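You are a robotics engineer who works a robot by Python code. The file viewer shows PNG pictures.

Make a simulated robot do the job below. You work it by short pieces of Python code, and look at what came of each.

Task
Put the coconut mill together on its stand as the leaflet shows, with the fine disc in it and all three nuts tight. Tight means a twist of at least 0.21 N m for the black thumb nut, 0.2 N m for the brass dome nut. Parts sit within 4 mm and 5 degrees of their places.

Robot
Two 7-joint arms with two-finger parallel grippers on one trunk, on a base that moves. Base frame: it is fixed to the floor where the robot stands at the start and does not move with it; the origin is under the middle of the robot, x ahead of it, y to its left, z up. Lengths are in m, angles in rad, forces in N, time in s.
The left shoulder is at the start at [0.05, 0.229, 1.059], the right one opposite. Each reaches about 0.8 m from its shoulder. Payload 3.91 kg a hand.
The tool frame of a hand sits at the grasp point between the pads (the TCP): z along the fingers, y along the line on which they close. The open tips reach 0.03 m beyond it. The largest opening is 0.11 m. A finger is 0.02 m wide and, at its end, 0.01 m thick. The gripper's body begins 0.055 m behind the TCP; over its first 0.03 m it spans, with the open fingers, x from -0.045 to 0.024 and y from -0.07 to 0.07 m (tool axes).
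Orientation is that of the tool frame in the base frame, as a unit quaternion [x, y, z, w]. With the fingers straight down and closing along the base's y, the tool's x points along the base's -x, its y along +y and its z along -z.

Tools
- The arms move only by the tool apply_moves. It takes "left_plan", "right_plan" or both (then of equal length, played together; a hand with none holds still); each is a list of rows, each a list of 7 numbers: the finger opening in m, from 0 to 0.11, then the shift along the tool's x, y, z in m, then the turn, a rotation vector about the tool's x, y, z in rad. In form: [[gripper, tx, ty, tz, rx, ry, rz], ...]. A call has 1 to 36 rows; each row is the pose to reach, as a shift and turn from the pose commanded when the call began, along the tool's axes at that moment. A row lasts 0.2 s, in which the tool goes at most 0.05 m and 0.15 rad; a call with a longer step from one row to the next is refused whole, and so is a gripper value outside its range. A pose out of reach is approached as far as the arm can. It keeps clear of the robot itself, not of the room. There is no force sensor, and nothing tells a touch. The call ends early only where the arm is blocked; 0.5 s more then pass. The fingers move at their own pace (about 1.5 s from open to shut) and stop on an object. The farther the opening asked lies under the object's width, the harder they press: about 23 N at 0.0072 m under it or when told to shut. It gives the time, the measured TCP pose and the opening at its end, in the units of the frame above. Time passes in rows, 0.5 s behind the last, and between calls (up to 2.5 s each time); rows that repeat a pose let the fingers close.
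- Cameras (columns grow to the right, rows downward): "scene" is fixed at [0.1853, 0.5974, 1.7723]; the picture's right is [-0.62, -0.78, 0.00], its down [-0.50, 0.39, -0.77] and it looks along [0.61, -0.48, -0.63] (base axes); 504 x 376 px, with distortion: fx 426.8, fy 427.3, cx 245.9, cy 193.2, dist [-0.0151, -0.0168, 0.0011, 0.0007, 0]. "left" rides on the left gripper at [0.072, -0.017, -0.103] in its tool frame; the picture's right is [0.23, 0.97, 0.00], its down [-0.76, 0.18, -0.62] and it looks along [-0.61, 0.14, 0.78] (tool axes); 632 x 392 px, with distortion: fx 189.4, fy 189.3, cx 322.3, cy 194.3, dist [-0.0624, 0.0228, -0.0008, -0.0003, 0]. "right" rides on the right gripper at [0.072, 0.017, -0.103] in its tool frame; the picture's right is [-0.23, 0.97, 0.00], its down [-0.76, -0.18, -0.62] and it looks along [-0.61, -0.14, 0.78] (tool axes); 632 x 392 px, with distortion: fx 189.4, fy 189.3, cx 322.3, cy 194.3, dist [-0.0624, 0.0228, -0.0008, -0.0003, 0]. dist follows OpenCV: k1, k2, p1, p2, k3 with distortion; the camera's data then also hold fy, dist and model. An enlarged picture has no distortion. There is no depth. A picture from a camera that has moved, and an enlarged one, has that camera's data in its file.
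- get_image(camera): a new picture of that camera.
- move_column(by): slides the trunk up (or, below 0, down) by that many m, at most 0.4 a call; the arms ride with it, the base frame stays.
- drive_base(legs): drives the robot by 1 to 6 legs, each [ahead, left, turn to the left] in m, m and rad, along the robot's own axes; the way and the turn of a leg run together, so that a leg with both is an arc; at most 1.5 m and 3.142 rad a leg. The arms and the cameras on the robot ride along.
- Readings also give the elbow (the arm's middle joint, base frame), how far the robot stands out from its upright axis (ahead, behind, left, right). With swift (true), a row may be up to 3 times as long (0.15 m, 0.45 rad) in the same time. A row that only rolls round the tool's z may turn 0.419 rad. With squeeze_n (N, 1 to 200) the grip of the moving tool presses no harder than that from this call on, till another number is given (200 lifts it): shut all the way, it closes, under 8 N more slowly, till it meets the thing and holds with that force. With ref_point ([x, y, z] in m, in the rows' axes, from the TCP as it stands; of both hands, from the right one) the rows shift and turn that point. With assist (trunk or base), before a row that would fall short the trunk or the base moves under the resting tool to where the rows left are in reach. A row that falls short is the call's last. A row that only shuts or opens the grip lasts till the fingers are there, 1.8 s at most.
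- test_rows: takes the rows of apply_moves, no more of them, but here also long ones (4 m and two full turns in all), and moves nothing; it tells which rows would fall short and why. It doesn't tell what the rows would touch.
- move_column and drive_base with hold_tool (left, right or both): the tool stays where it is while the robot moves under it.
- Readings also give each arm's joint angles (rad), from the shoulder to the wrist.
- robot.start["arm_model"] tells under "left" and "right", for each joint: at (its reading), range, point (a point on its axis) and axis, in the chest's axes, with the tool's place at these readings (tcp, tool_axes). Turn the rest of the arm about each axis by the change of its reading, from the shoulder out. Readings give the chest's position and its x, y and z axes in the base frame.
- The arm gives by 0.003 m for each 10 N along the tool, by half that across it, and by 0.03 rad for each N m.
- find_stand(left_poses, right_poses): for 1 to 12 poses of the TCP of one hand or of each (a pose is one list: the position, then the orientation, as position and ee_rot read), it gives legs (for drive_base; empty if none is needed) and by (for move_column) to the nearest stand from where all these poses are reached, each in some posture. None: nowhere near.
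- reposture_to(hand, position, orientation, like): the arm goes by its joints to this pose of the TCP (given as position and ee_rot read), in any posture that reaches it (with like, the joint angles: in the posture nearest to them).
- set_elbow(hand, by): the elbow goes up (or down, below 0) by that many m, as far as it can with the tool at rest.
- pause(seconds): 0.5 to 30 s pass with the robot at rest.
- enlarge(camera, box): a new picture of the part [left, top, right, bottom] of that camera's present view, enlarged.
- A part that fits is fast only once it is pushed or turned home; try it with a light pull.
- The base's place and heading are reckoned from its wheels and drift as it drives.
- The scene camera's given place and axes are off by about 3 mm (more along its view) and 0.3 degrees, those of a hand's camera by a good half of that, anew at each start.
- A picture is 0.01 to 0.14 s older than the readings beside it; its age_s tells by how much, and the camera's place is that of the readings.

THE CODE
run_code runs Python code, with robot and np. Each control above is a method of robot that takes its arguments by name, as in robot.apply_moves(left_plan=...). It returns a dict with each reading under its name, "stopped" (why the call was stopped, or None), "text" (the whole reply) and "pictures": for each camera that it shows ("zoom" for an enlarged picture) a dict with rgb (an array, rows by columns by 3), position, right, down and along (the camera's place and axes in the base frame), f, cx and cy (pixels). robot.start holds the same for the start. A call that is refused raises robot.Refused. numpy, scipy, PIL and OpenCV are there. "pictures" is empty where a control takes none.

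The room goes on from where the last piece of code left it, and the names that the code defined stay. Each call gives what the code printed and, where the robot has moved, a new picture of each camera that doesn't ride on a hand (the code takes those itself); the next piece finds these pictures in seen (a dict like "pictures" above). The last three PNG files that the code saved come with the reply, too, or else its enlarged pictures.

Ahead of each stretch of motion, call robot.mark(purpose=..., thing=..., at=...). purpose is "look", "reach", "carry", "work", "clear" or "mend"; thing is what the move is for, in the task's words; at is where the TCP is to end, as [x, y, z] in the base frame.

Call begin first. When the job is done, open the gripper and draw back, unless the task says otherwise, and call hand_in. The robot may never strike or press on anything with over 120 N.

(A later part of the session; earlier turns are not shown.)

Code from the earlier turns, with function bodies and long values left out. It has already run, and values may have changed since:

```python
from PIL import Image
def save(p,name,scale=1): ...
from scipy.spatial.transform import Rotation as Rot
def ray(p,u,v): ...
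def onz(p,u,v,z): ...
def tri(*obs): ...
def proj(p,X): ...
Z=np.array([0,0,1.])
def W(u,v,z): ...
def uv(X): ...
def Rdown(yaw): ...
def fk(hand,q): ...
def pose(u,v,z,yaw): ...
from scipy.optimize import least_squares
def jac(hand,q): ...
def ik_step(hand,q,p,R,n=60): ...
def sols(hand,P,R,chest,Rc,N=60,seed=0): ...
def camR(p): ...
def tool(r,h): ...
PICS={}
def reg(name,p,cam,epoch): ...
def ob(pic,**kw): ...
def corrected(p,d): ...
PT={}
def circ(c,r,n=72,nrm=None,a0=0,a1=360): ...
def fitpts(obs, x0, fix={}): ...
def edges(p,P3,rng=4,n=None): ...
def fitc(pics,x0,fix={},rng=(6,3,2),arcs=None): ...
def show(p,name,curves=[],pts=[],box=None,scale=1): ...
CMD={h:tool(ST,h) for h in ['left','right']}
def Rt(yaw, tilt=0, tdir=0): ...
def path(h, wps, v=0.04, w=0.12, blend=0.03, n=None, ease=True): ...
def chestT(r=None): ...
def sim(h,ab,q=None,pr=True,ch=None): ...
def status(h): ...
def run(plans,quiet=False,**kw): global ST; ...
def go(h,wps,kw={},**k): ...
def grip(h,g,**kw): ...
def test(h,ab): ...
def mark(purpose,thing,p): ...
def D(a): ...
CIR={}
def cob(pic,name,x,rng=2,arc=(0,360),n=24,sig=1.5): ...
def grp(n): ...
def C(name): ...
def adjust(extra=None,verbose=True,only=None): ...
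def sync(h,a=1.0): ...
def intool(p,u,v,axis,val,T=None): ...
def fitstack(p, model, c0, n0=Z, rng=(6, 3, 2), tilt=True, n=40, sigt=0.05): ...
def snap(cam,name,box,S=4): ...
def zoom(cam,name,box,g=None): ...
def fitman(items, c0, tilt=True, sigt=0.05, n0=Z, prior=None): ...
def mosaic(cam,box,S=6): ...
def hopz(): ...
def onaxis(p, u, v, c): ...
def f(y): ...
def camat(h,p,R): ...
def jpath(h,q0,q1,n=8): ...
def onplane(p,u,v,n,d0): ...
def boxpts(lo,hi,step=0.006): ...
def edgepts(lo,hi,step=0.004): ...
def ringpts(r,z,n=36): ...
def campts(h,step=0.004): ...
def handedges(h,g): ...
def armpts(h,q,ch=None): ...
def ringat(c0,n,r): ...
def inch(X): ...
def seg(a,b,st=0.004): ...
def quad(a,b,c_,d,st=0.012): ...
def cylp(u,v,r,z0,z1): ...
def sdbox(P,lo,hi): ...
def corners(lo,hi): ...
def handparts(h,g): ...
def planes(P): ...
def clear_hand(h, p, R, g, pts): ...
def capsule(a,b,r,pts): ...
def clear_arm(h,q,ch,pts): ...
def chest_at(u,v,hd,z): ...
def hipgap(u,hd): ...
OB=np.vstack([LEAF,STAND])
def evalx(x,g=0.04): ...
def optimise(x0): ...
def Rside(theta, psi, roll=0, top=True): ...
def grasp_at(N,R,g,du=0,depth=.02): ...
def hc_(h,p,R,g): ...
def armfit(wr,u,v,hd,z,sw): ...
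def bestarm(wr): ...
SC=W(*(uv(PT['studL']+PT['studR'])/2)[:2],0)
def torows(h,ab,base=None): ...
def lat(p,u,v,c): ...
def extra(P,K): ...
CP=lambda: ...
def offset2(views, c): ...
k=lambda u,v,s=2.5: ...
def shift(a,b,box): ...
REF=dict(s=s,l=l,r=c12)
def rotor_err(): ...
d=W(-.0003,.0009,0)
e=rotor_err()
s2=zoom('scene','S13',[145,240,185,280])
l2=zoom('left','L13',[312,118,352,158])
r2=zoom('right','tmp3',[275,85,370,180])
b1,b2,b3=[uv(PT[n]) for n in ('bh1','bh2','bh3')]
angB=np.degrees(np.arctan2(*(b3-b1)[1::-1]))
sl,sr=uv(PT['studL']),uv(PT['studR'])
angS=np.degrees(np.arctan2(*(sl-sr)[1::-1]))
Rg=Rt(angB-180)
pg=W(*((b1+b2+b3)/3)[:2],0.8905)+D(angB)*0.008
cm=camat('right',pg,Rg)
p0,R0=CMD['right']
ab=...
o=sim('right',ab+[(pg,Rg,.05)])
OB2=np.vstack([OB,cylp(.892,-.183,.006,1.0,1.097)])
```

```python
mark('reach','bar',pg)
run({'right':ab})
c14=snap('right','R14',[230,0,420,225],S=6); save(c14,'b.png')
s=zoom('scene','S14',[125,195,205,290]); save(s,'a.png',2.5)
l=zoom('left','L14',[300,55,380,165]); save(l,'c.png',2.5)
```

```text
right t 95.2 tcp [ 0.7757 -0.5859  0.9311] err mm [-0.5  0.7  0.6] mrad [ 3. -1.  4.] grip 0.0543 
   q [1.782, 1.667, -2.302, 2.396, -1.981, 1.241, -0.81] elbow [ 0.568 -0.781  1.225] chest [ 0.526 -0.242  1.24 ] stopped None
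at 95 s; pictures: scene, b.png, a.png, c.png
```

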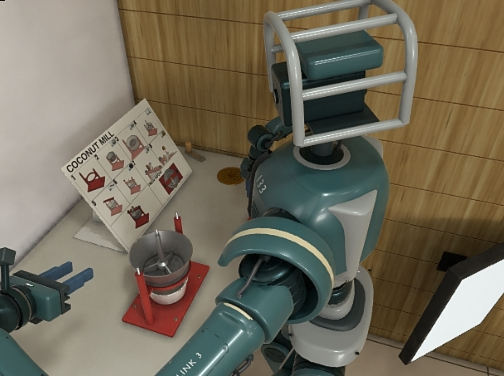

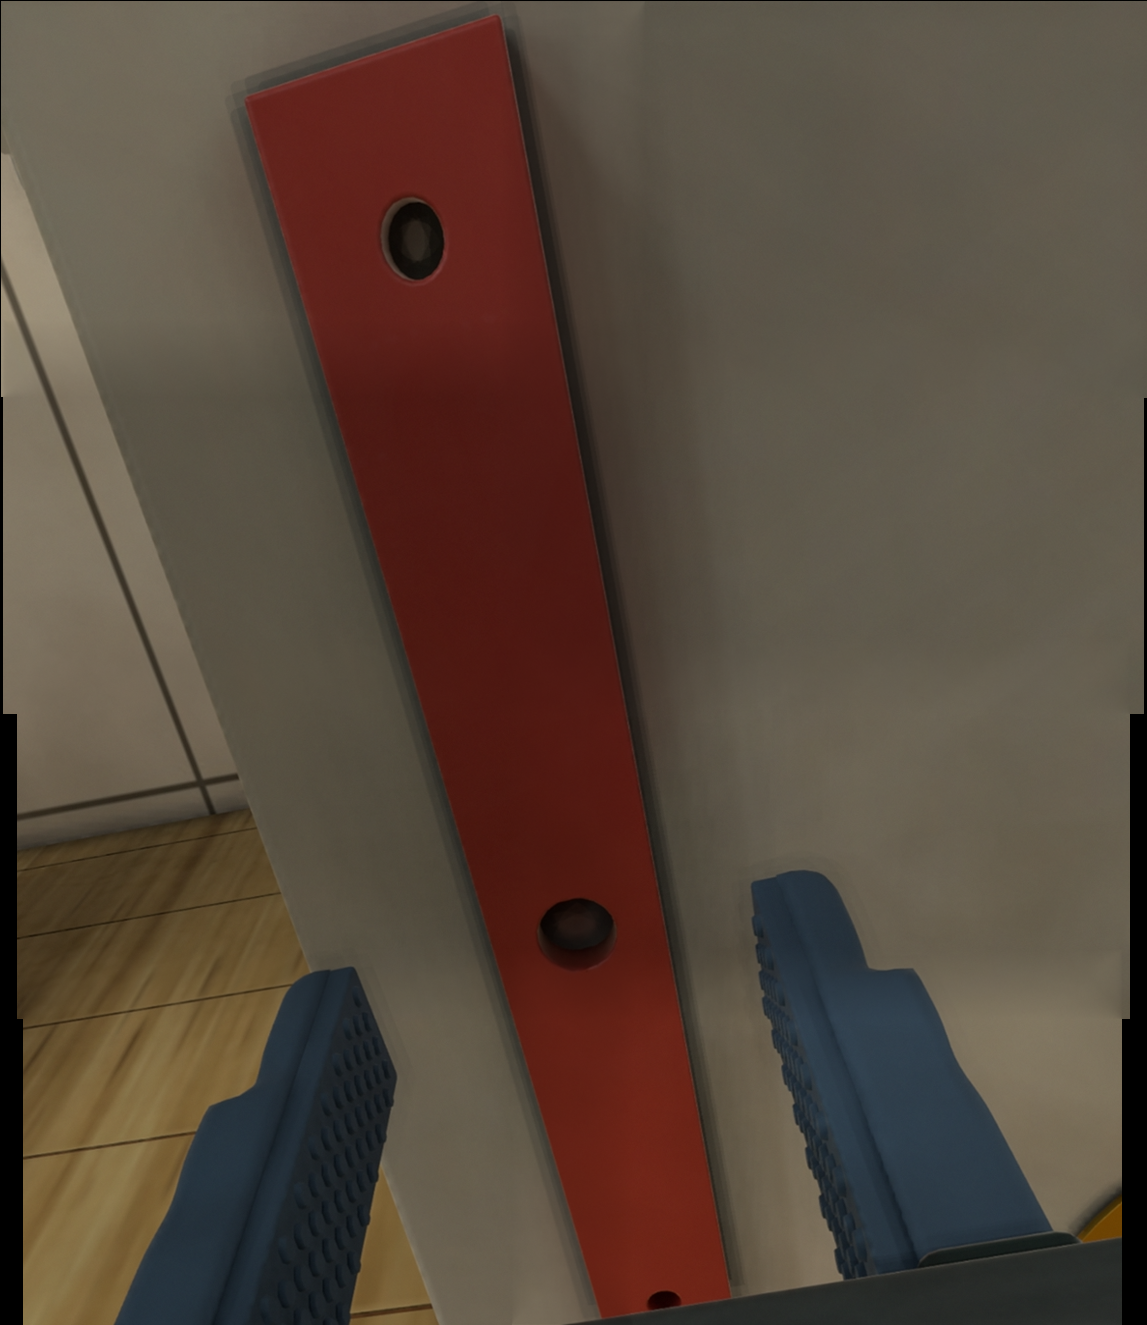

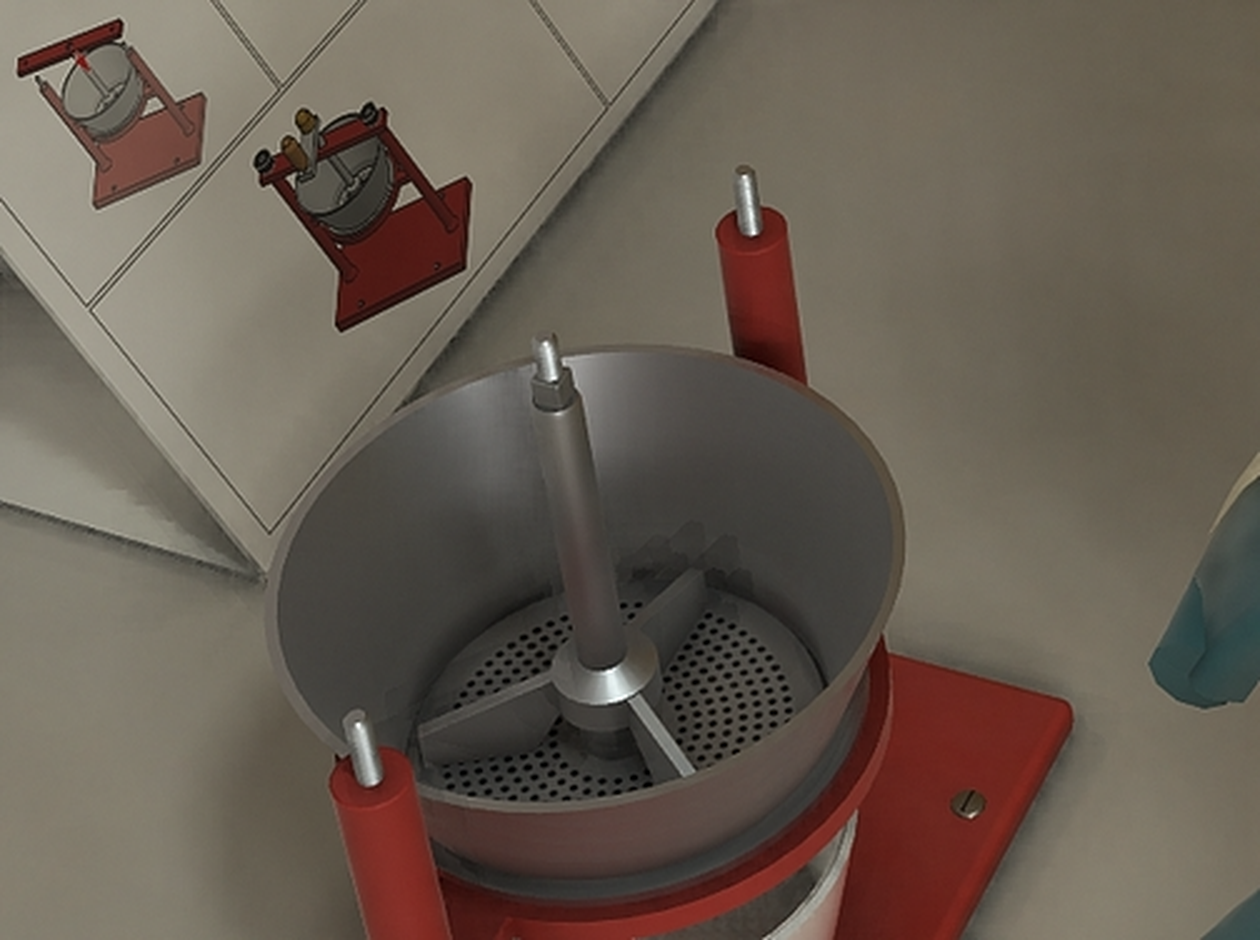

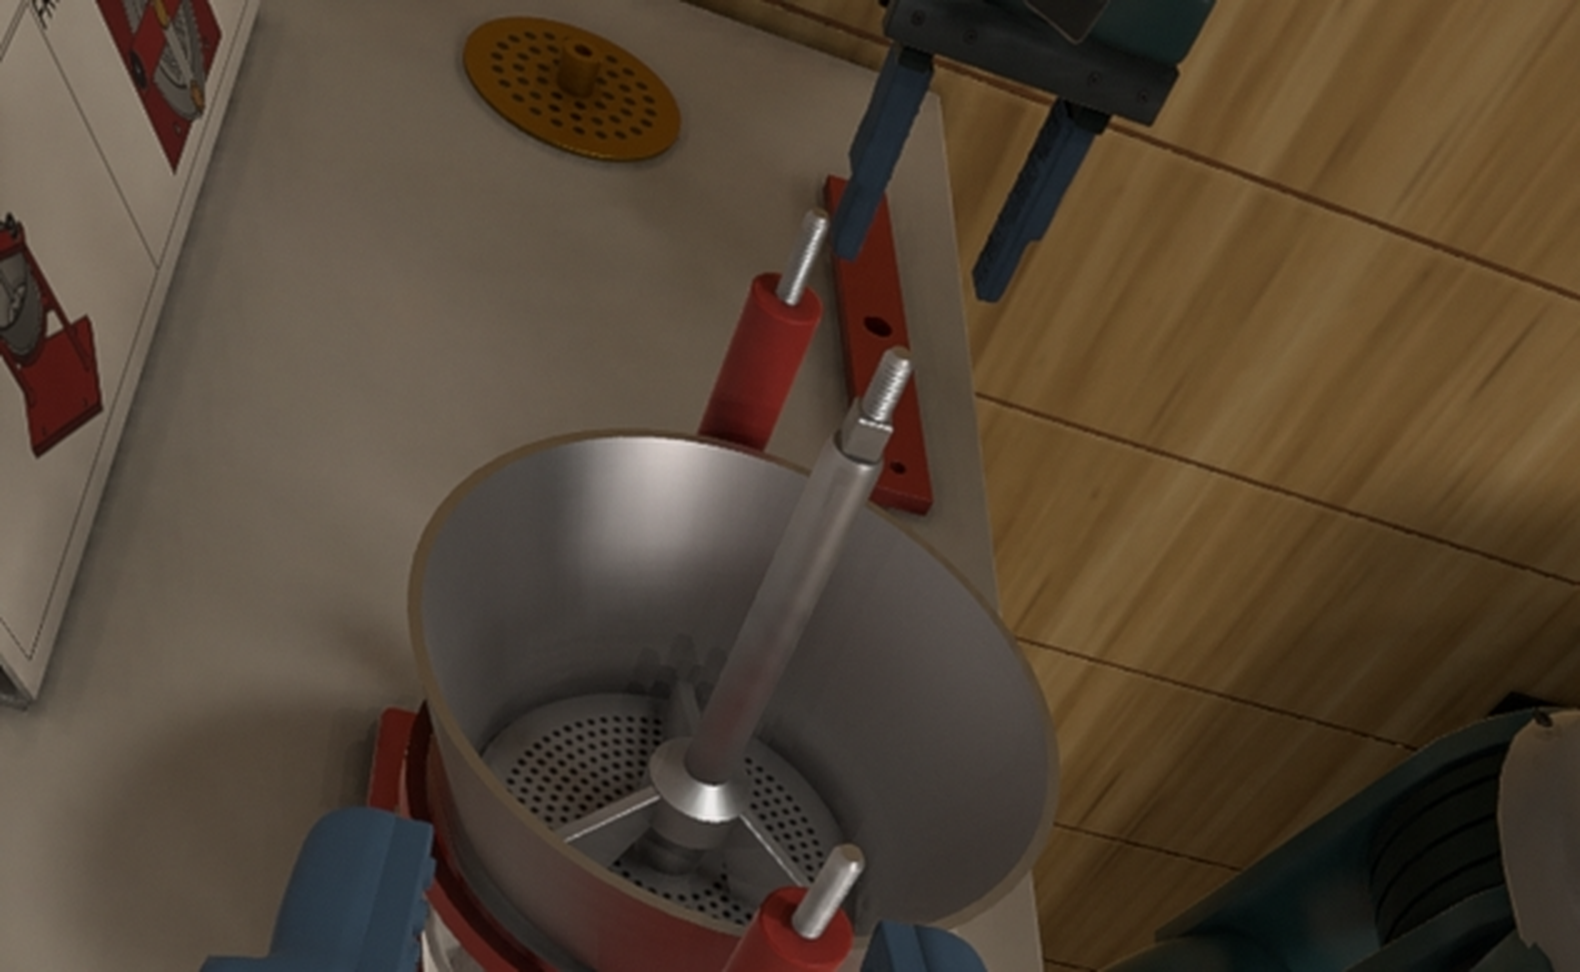

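```python
ob('R14',bh3=(414,239),bh2=(577,934),bh1=(664,1302,2))
ob('S14',tip=k(545,337)+(.8,),studL=k(356,717)+(.8,),studR=k(744,171)+(.8,),sNR=k(967,804)+(1,))
ob('L14',tip=k(900,354)+(.8,),studL=k(850,853)+(.8,),studR=k(819,214)+(.8,),bh2=k(878,326)+(.8,),bh3=k(898,468)+(.8,),coarse=k(583,50)+(.8,))
adjust(extra,only=['studL','studR','tip','hub','bh1','bh2','bh3'])
c14=C('R14'); zb_=uv(PT['bh2'])[2]
print('holes',fitpts([(c14,[(381,238),(447,241),(412,194),(417,285)])],[.772,-.5,zb_,.005],fix={2:zb_}),fitpts([(c14,[(537,934),(618,934),(577,897),(577,971)])],[.777,-.595,zb_,.007],fix={2:zb_}))
print('corners',uv(onz(c14,246,98,zb_)),uv(onz(c14,500,15,zb_)))
print('post tops',onaxis(C('S14'),*k(371,783),uv(PT['studL'])),onaxis(C('S14'),*k(753,231),uv(PT['studR'])))
```

```text
rms 0.57 cost 58.8
  big ('R1', 'sNL', 1801, 39, 1.2) [-2.4113  4.0822]
  big ('R3', 'bl1', 1283, 845, 2) [-0.1957  3.0926]
left [-0.6 -0.5  0.1 -0.4  0.8  0.4]
right [-0.7 -2.1 -1.9 -1.5  0.7 -1.3]
scene [ 7.6  8.6  0.2  3.5 -6.6 -4.5]
 pd R11 [-0.5 -0.1  0.1  1.4 -0.6  0.3]
 pd R14 [-0.3 -0.  -0.3  0.2  0.2 -0.8]
 pd R2 [ 0.2 -0.9  0.2  0.8  0.6  1. ]
 pd R3 [ 0.1  0.6  0.8 -2.5 -0.3  0.6]
 pd R7 [ 0.2  0.  -0.   0.3  0.9 -0.7]
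 pd R9 [ 0.2  0.4 -1.2 -1.  -0.2 -0.9]
bh1 [ 0.7814 -0.6886  0.8678]
bh2 [ 0.7766 -0.5949  0.8678]
bh3 [ 0.7718 -0.5012  0.8678]
hub [ 0.8907 -0.182   0.9741]
studL [ 0.8915 -0.0892  1.0649]
studR [ 0.8928 -0.277   1.0648]
tip [ 0.8917 -0.1816  1.0945]
holes (array([ 0.7719, -0.5013,  0.8678,  0.004 ]), 0.1097814014042798) (array([ 0.7766, -0.595 ,  0.8678,  0.007 ]), 0.026204349513014175)
corners [ 0.7563 -0.4862  0.8678] [ 0.7858 -0.4847  0.8678]
post tops (np.float64(1.0433213908773555), array(0.0002)) (np.float64(1.044557620977172), array(-0.0003))
at 95 s; pictures: none, as the robot has not moved
```

```python
sync('right',0.5)
pg=W(.7766,-.5949,0.8897)+D(angB)*0.008
go('right',[(pg,Rg,0.042)],v=0.02)
run({'right':[(*CMD['right'],0.0)]*3})
b0=snap('right','R15',[230,0,420,225],S=6)
mark('carry','bar',SC+Z*1.075)
go('right',[(pg+W(.004,.004,0.02),)],v=0.012)
b1_=snap('right','R16',[230,0,420,225],S=6); save(b1_,'b.png')
print(shift(b0,b1_,[280,20,520,200]),shift(b0,b1_,[500,1000,650,1120]))
```

```text
right t 96.8 tcp [ 0.7752 -0.5878  0.8896] err mm [-0.9 -0.9 -0.1] mrad [ 2.  1. -4.] grip 0.0421 
   q [1.686, 1.566, -2.375, 2.314, -2.079, 1.082, -0.73] elbow [ 0.599 -0.776  1.231] chest [ 0.525 -0.242  1.24 ] stopped None
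right t 97.8 tcp [ 0.7755 -0.5878  0.8897] err mm [-0.6 -0.9 -0. ] mrad [ 2.  1. -4.] grip 0.0296 
   q [1.686, 1.566, -2.374, 2.313, -2.079, 1.082, -0.73] elbow [ 0.599 -0.776  1.231] chest [ 0.525 -0.242  1.24 ] stopped None
right t 99.0 tcp [ 0.7792 -0.5814  0.9103] err mm [-1.   1.5  0.6] mrad [ 2.  1. -4.] grip 0.0296 
   q [1.716, 1.585, -2.323, 2.353, -2.026, 1.154, -0.74] elbow [ 0.593 -0.78   1.23 ] chest [ 0.525 -0.242  1.24 ] stopped None
(array([136.2728, 823.1059]), 0.4952106177806854) (array([ 436.2216, -145.2519]), 0.649418830871582)
at 99 s; pictures: scene, b.png
```

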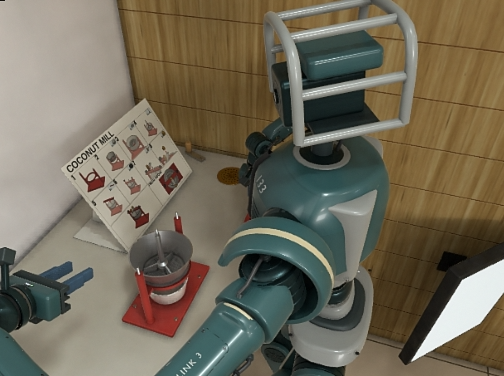

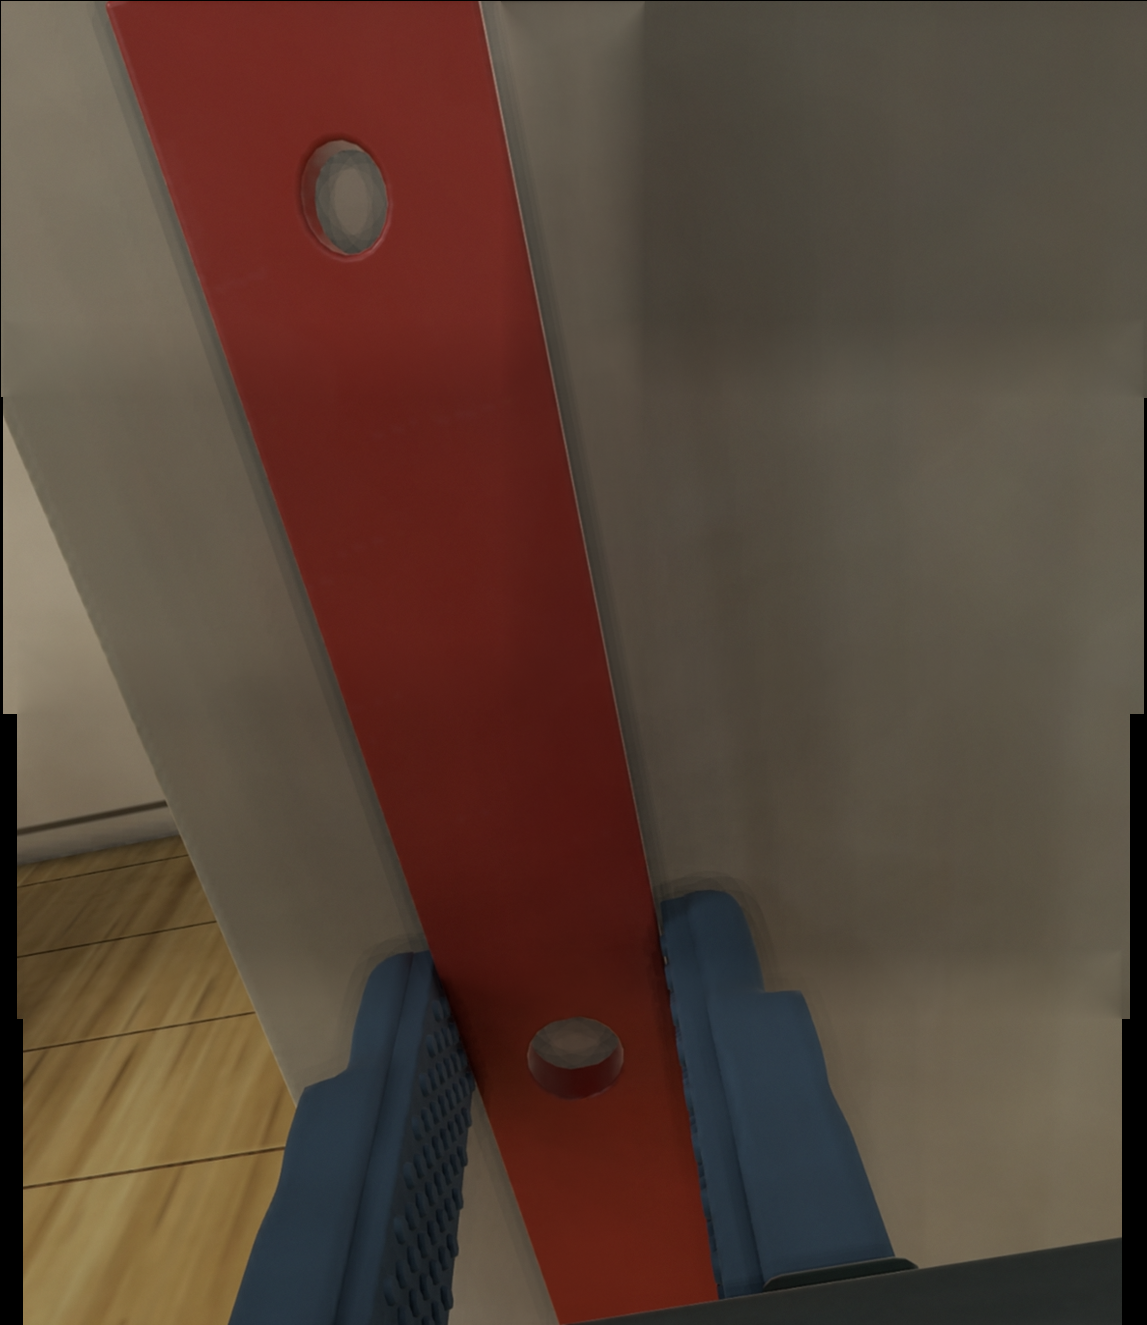

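```python
a=np.hstack([np.vstack([p['rgb'][110:290,260:440],p['rgb'][970:1150,485:665]]) for p in (b0,b1_)]); Image.fromarray(a).resize((1080,1080),Image.LANCZOS).save('a.png')
```

```text
at 99 s; pictures: a.png
```

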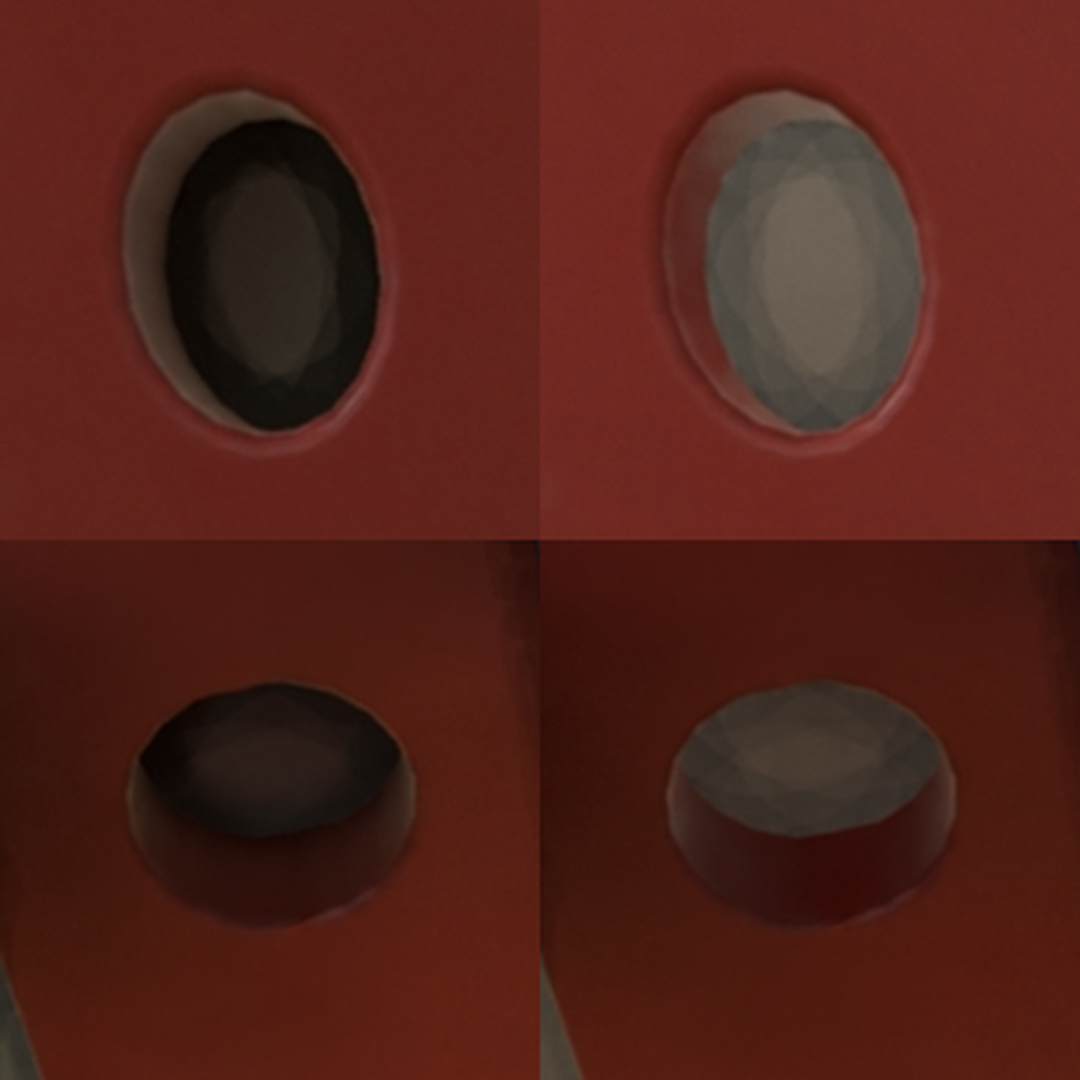

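```python
b0=C('R15'); hl,hcn=(344.2,197.3),(575.5,1058.3)
zz=least_squares(lambda z:(np.linalg.norm(onz(b0,*hl,z[0])-onz(b0,*hcn,z[0]))-.0939)*1e3,[.868]).x[0]; print('bar top z',zz)
HL,HC=onz(b0,*hl,zz),onz(b0,*hcn,zz); print(uv(HL),uv(HC),np.degrees(np.arctan2(*uv(HL-HC)[1::-1])))
print('r',fitpts([(b0,np.array([(123,250),(382,275),(245,89),(265,435)])/3+[260,110])],[*uv(HL),.004],fix={2:zz}),fitpts([(b0,np.array([(127,260),(416,255),(280,142),(265,388)])/3+[485,970])],[*uv(HC),.007],fix={2:zz}))
BAR=[camR(b0).T@(X-b0['position']) for X in (HL,HC,2*HC-HL)]; BN=camR(b0).T@Z
def bar_now(p): return [np.array(p['position'])+camR(p)@x for x in BAR]
p0,R0=CMD['right']; b1_=C('R16'); off=p0-bar_now(b1_)[1]; print(uv(off))
dy=angS-np.degrees(np.arctan2(*uv(HL-HC)[1::-1])); Rz=Rot.from_euler('z',dy,degrees=True).as_matrix(); Rp=Rz@R0; offp=Rz@off
SC=W(*(uv(PT['studL']+PT['studR'])/2)[:2],0)
ab=path('right',[(W(.83,-.55,.99)+off,),(W(.87,-.43,1.13)+off,Rp),(SC+Z*1.13+offp,Rp),(SC+Z*1.113+offp,None,None,0.015)],v=0.035,blend=0.025); print(len(ab),test('right',ab))
print([ (round(uv(a[0]-off)[1],2),round(uv(a[0]-off)[2],3)) for a in ab][6:])
run({'right':ab})
c17=snap('right','R17',[230,0,420,225],S=6); save(c17,'b.png')
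s=zoom('scene','S17',[125,195,205,290]); save(s,'a.png',2.5)
l=zoom('left','L17',[310,40,400,165]); save(l,'c.png',2.5)
```

```text
bar top z 0.8666776401470291
[ 0.7727 -0.5     0.8667] [ 0.7775 -0.5937  0.8667] 92.91143424635749
r (array([ 0.7727, -0.5001,  0.8667,  0.0038]), 0.017561627057727063) (array([ 0.7775, -0.594 ,  0.8667,  0.0069]), 0.06806666742332698)
[-0.0005  0.006   0.0209]
19 every row is in reach
[(np.float64(-0.49), np.float64(1.059)), (np.float64(-0.47), np.float64(1.085)), (np.float64(-0.45), np.float64(1.11)), (np.float64(-0.42), np.float64(1.127)), (np.float64(-0.39), np.float64(1.13)), (np.float64(-0.36), np.float64(1.13)), (np.float64(-0.32), np.float64(1.13)), (np.float64(-0.29), np.float64(1.13)), (np.float64(-0.25), np.float64(1.13)), (np.float64(-0.22), np.float64(1.13)), (np.float64(-0.19), np.float64(1.128)), (np.float64(-0.18), np.float64(1.118)), (np.float64(-0.18), np.float64(1.113))]
right t 103.1 tcp [ 0.8925 -0.1756  1.1332] err mm [ 0.5  1.5 -0.7] mrad [-5. -3.  1.] grip 0.0296 
   q [1.939, 0.091, -1.684, 1.674, -1.213, 1.464, -0.026] elbow [ 0.869 -0.473  1.354] chest [ 0.525 -0.24   1.241] stopped None
at 103 s; pictures: scene, b.png, a.png, c.png
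```

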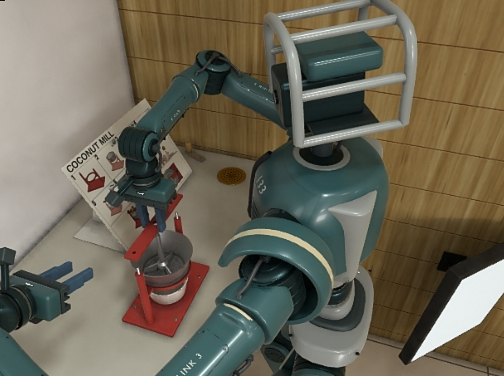

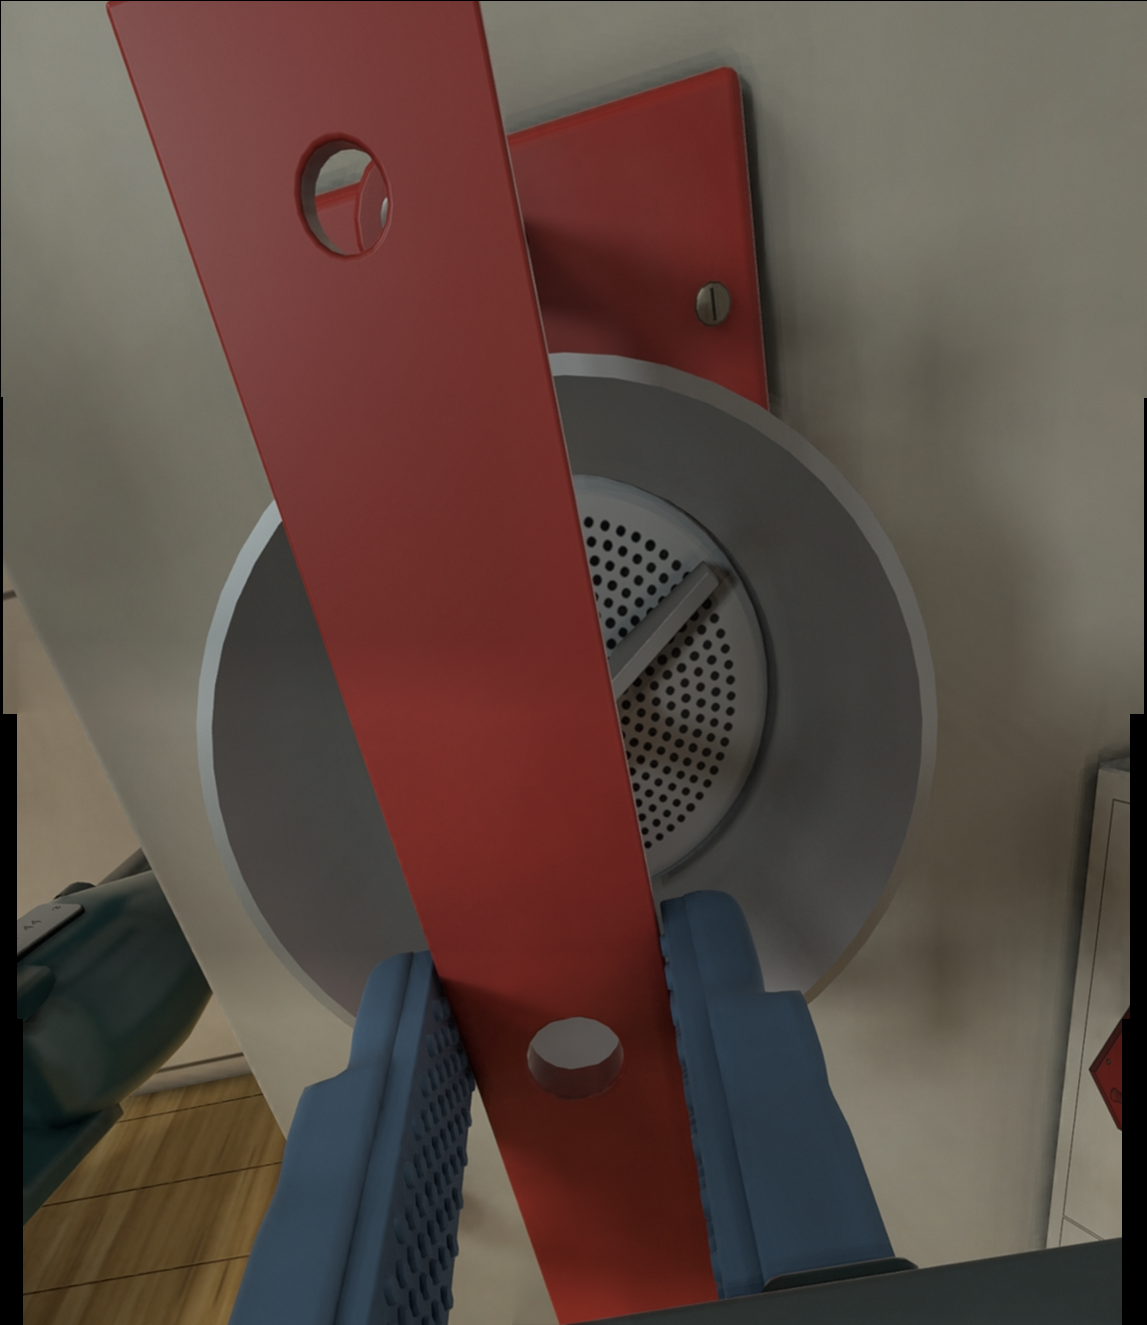

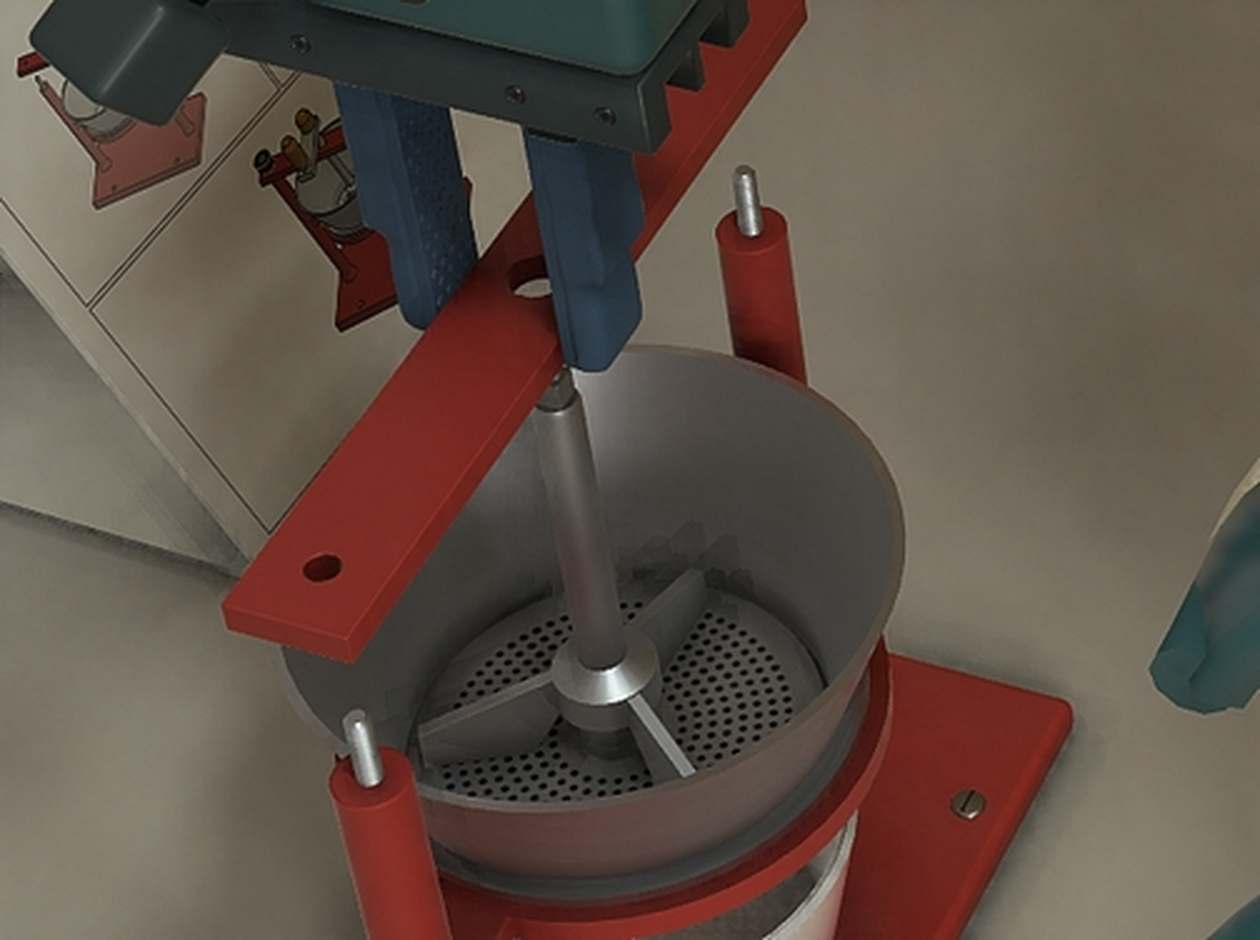

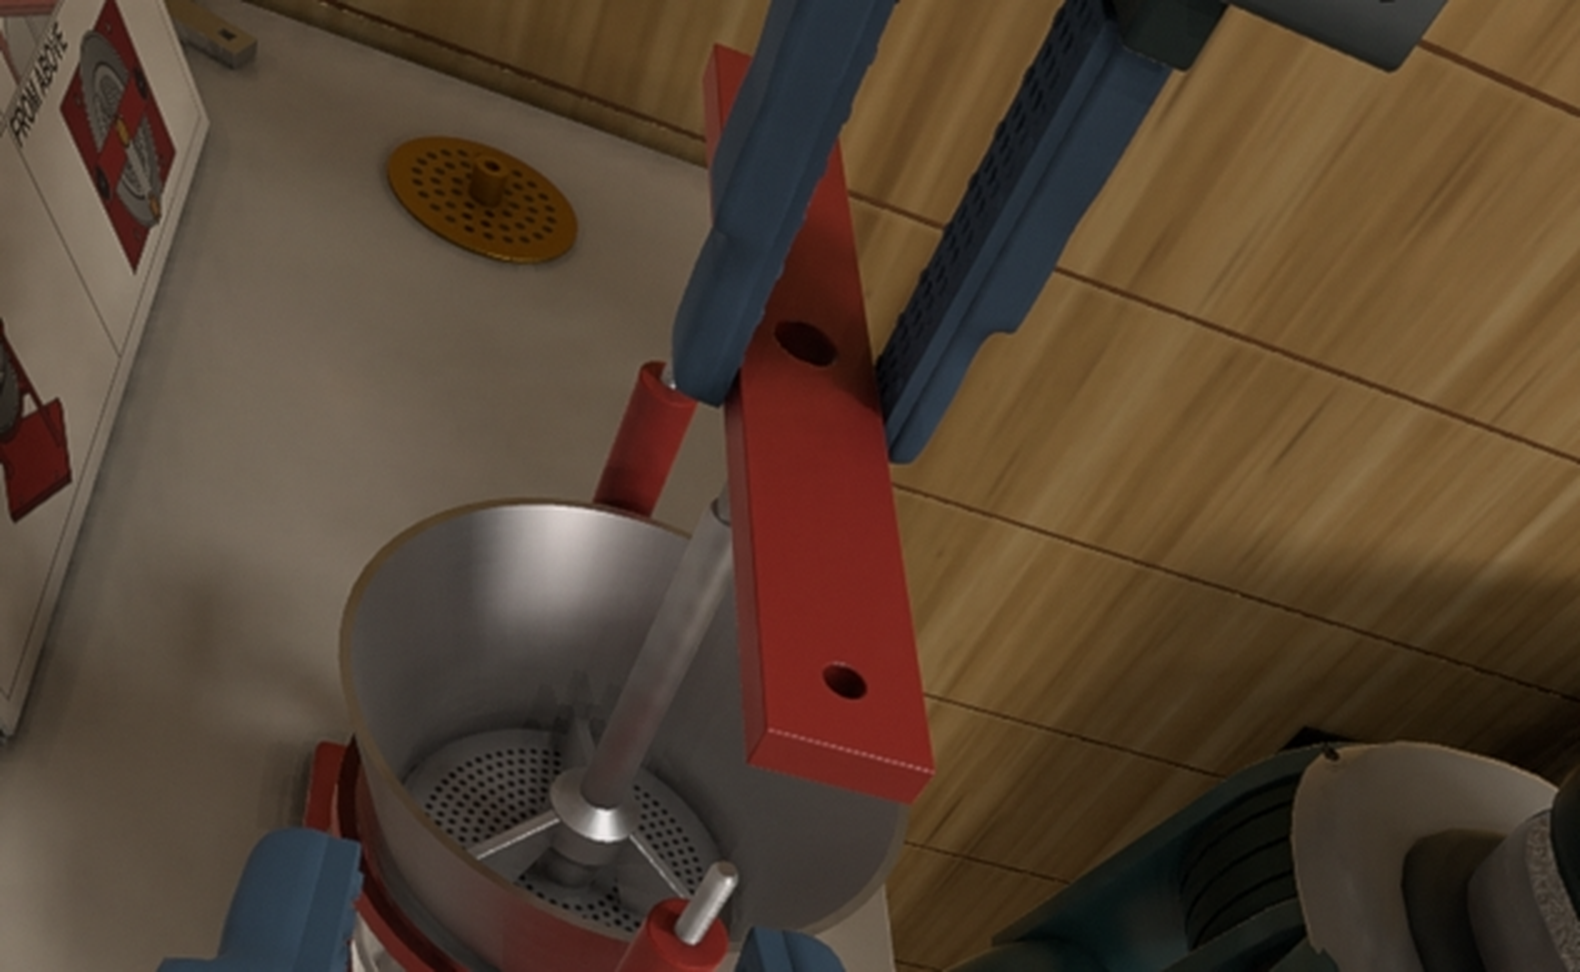

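```python
ob('S17',h17L=k(322,567)+(.7,)); ob('L17',h17L=k(845,680)+(.7,),h17C=k(806,343)+(.7,),studL=k(723,870)+(.8,),coarse=k(492,166)+(.8,),crh=k(228,34)+(1.5,))
ob('R17',h17L=hl+(1,),h17C=hcn+(1,),sFL=(713,304))
x,e=fitc([C('R17')],CIR['rim2'],fix={3:.076},rng=(4,2)); print(x,e)
ex1=extra
def extra(P,K): return ex1(P,K)+[(np.linalg.norm(P['h17L']-P['h17C'])-.0939)/2e-4]
adjust(extra,only=['studL','studR','tip','h17L','h17C'])
print([uv(x) for x in bar_now(C('R17'))])
```

```text
[ 0.8915 -0.1817  1.0191  0.076 ] 0.06035918047984923
rms 0.56 cost 60.8
  big ('R1', 'sNL', 1801, 39, 1.2) [-2.4968  4.1451]
  big ('R3', 'bl1', 1283, 845, 2) [-0.1641  3.0985]
left [-0.7 -0.6  0.2 -0.1  0.9  0.1]
right [-0.9 -2.  -2.  -1.6  0.9 -1. ]
scene [ 7.4  8.4 -0.1  3.4 -6.4 -4.6]
 pd R14 [-0.2 -0.1 -0.2  0.3  0.2 -0.8]
 pd R17 [-0.2  0.6 -0.3 -1.   0.3  0.7]
 pd R2 [ 0.2 -1.   0.3  0.9  0.7  0.9]
 pd R3 [ 0.1  0.4  0.9 -2.4 -0.3  0.6]
 pd R7 [ 0.2 -0.1  0.   0.3  0.9 -0.7]
 pd R9 [ 0.2  0.3 -1.1 -0.8 -0.2 -1. ]
h17C [ 0.8921 -0.1832  1.112 ]
h17L [ 0.8911 -0.0894  1.1122]
studL [ 0.8916 -0.0892  1.0649]
studR [ 0.8929 -0.277   1.0647]
tip [ 0.8918 -0.1817  1.0944]
[array([ 0.891 , -0.0893,  1.1114]), array([ 0.8921, -0.1832,  1.112 ]), array([ 0.8933, -0.2771,  1.1125])]
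at 103 s; pictures: none, as the robot has not moved
```

```python
p0,R0=CMD['right']; Rz=Rot.from_euler('z',-0.3,degrees=True).as_matrix()
go('right',[(p0+W(.0001,.0003,-.027),Rz@R0)],v=0.007)
c18=snap('right','R18',[230,0,420,225],S=6); show(c18,'b.png',box=[200,50,800,1200])
s=zoom('scene','S18',[125,195,205,290]); save(s,'a.png',2.5)
l=zoom('left','L18',[310,40,400,165]); save(l,'c.png',2.5)
print([uv(x) for x in bar_now(c18)])
```

```text
right t 104.6 tcp [ 0.8923 -0.1756  1.1069] err mm [ 0.2  1.3 -0. ] mrad [-5. -3. -1.] grip 0.0296 
   q [1.897, 0.084, -1.724, 1.693, -1.26, 1.419, -0.002] elbow [ 0.875 -0.469  1.338] chest [ 0.525 -0.24   1.241] stopped None
[array([ 0.8919, -0.0899,  1.0839]), array([ 0.8923, -0.1838,  1.0844]), array([ 0.8927, -0.2777,  1.0849])]
at 105 s; pictures: scene, b.png, a.png, c.png
```

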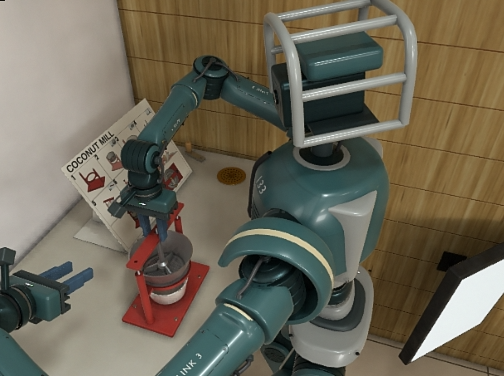

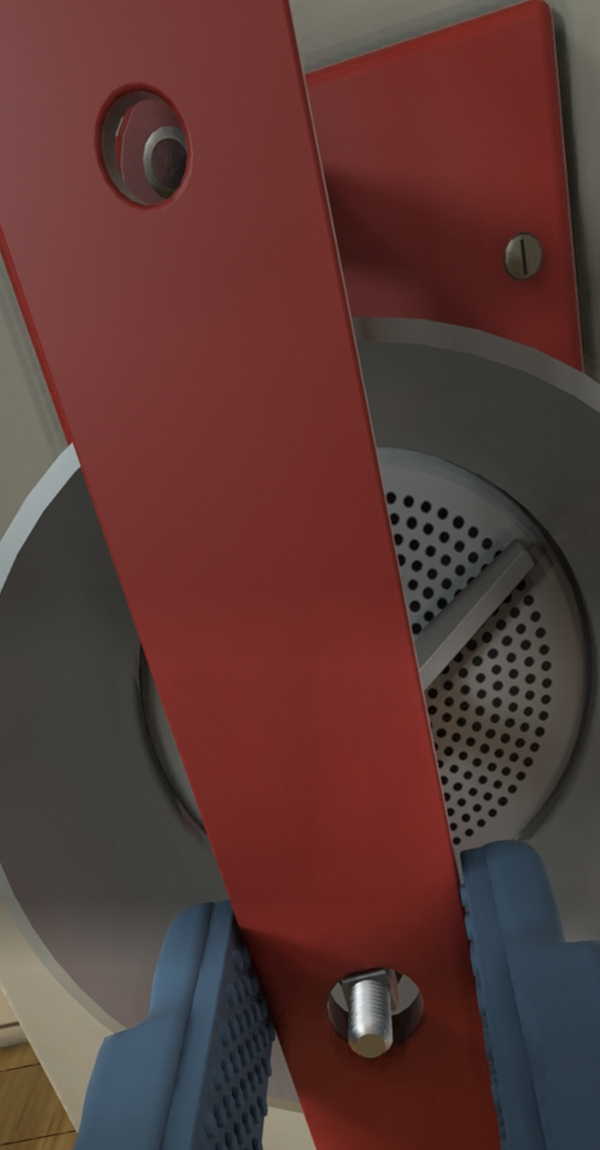

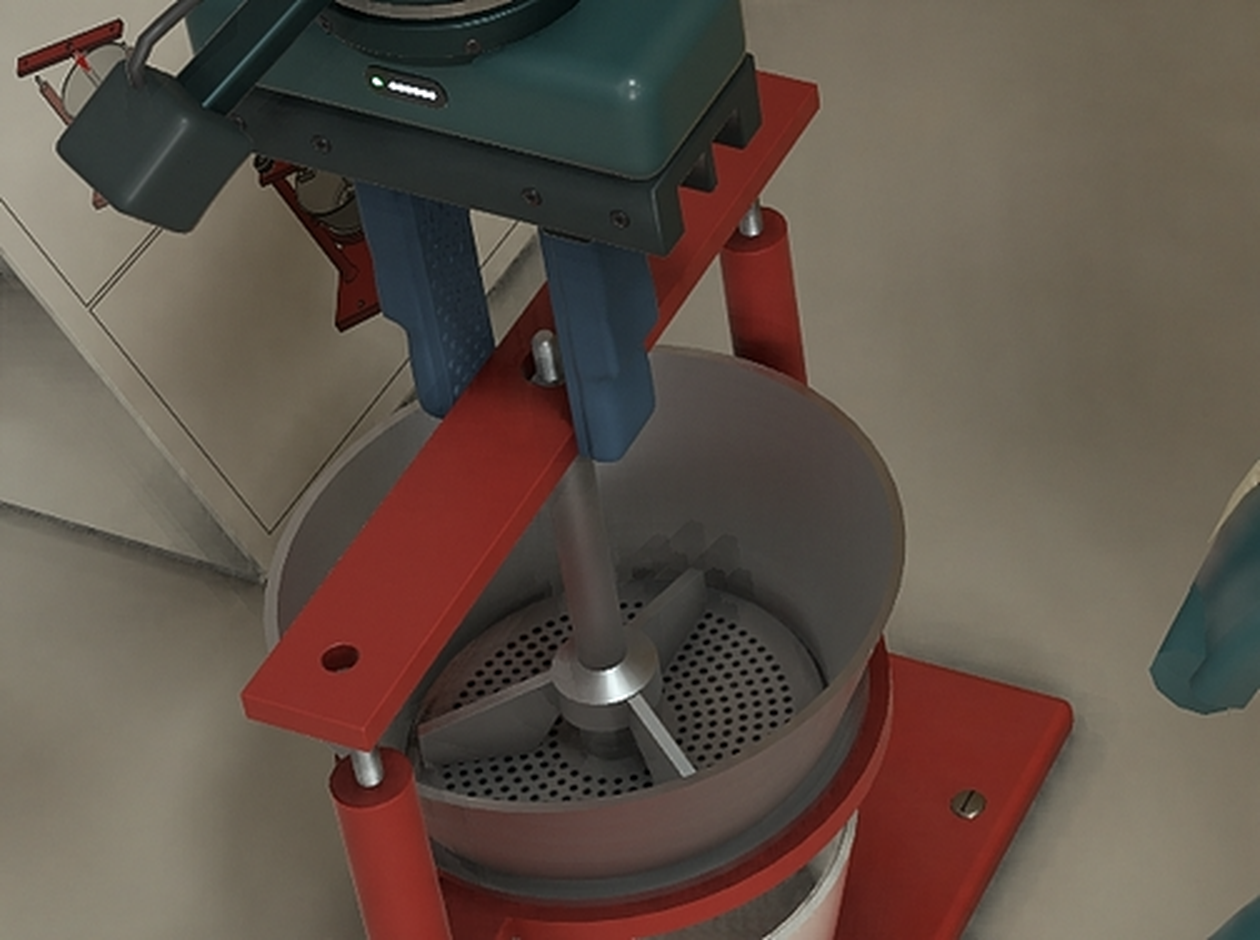

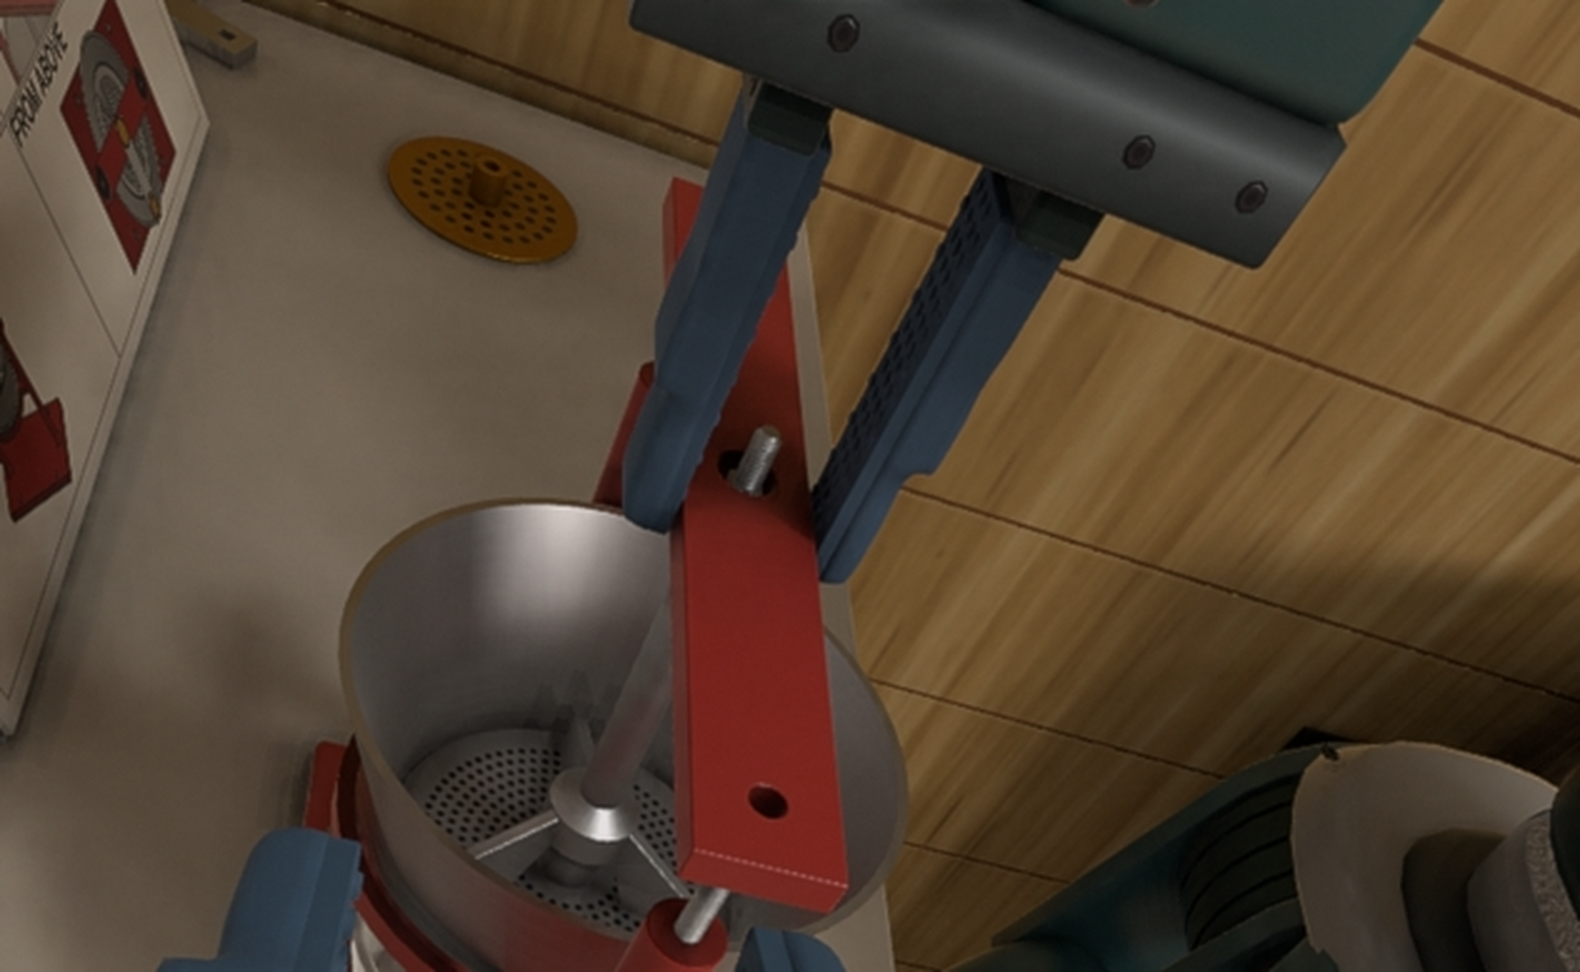

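```python
ob('R18',studL=(370.5,211.5,1),tip=(571,1096,1),sFL=(723,307),h18L=hl+(1,),h18C=hcn+(1,))
ob('S18',h18L=k(340,657)+(.7,)); ob('L18',h18L=k(768,801)+(.7,),tip=k(769,433)+(.8,),coarse=k(492,166)+(.8,),crh=k(228,34)+(1.5,),h18C=k(747,474)+(1.5,)); PICS['L18']['grp']='L17'
ex2=extra
def extra(P,K): return ex2(P,K)+[(np.linalg.norm(P['h18L']-P['h18C'])-.0939)/2e-4]
adjust(extra,only=['studL','studR','tip','h18L','h18C'])
print([uv(x) for x in bar_now(C('R18'))])
```

```text
rms 0.54 cost 62.7
  big ('R1', 'sNL', 1801, 39, 1.2) [-2.5107  4.1327]
  big ('R3', 'bl1', 1283, 845, 2) [-0.1923  3.1338]
left [-0.7 -0.6  0.2 -0.2  0.9  0.2]
right [-0.9 -2.1 -1.9 -1.5  0.9 -1.1]
scene [ 7.7  8.4  0.1  3.3 -6.6 -4.5]
 pd R17 [-0.1  0.9 -0.3 -0.9  0.2  0.3]
 pd R18 [-0.3 -0.7 -0.1  0.5 -0.1  0. ]
 pd R2 [ 0.3 -0.9  0.3  0.8  0.7  0.9]
 pd R3 [ 0.2  0.5  1.  -2.5 -0.2  0.6]
 pd R7 [ 0.2 -0.   0.   0.3  0.9 -0.7]
 pd R9 [ 0.2  0.3 -1.1 -0.9 -0.2 -0.9]
h18C [ 0.8921 -0.1831  1.0838]
h18L [ 0.8918 -0.0892  1.0841]
studL [ 0.8915 -0.0893  1.0648]
studR [ 0.8928 -0.2771  1.0646]
tip [ 0.8916 -0.1819  1.0942]
[array([ 0.8917, -0.0891,  1.0834]), array([ 0.8921, -0.183 ,  1.0838]), array([ 0.8926, -0.2769,  1.0843])]
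at 105 s; pictures: none, as the robot has not moved
```

```python
p0,R0=CMD['right']
go('right',[(p0+W(0,.0001,-.021),)],v=0.004)
c19=snap('right','R19',[230,0,420,225],S=6); show(c19,'b.png',box=[200,50,800,1200])
s=zoom('scene','S19',[125,195,205,290]); save(s,'a.png',2.5)
print([uv(x) for x in bar_now(c19)])
```

```text
right t 106.3 tcp [ 0.8921 -0.1754  1.085 ] err mm [ 0.1  1.3 -0.9] mrad [-5. -3. -1.] grip 0.0296 
   q [1.874, 0.079, -1.765, 1.703, -1.288, 1.374, 0.007] elbow [ 0.874 -0.469  1.331] chest [ 0.525 -0.24   1.241] stopped None
[array([ 0.8928, -0.09  ,  1.0636]), array([ 0.8932, -0.1839,  1.064 ]), array([ 0.8936, -0.2778,  1.0645])]
at 106 s; pictures: scene, b.png, a.png
```

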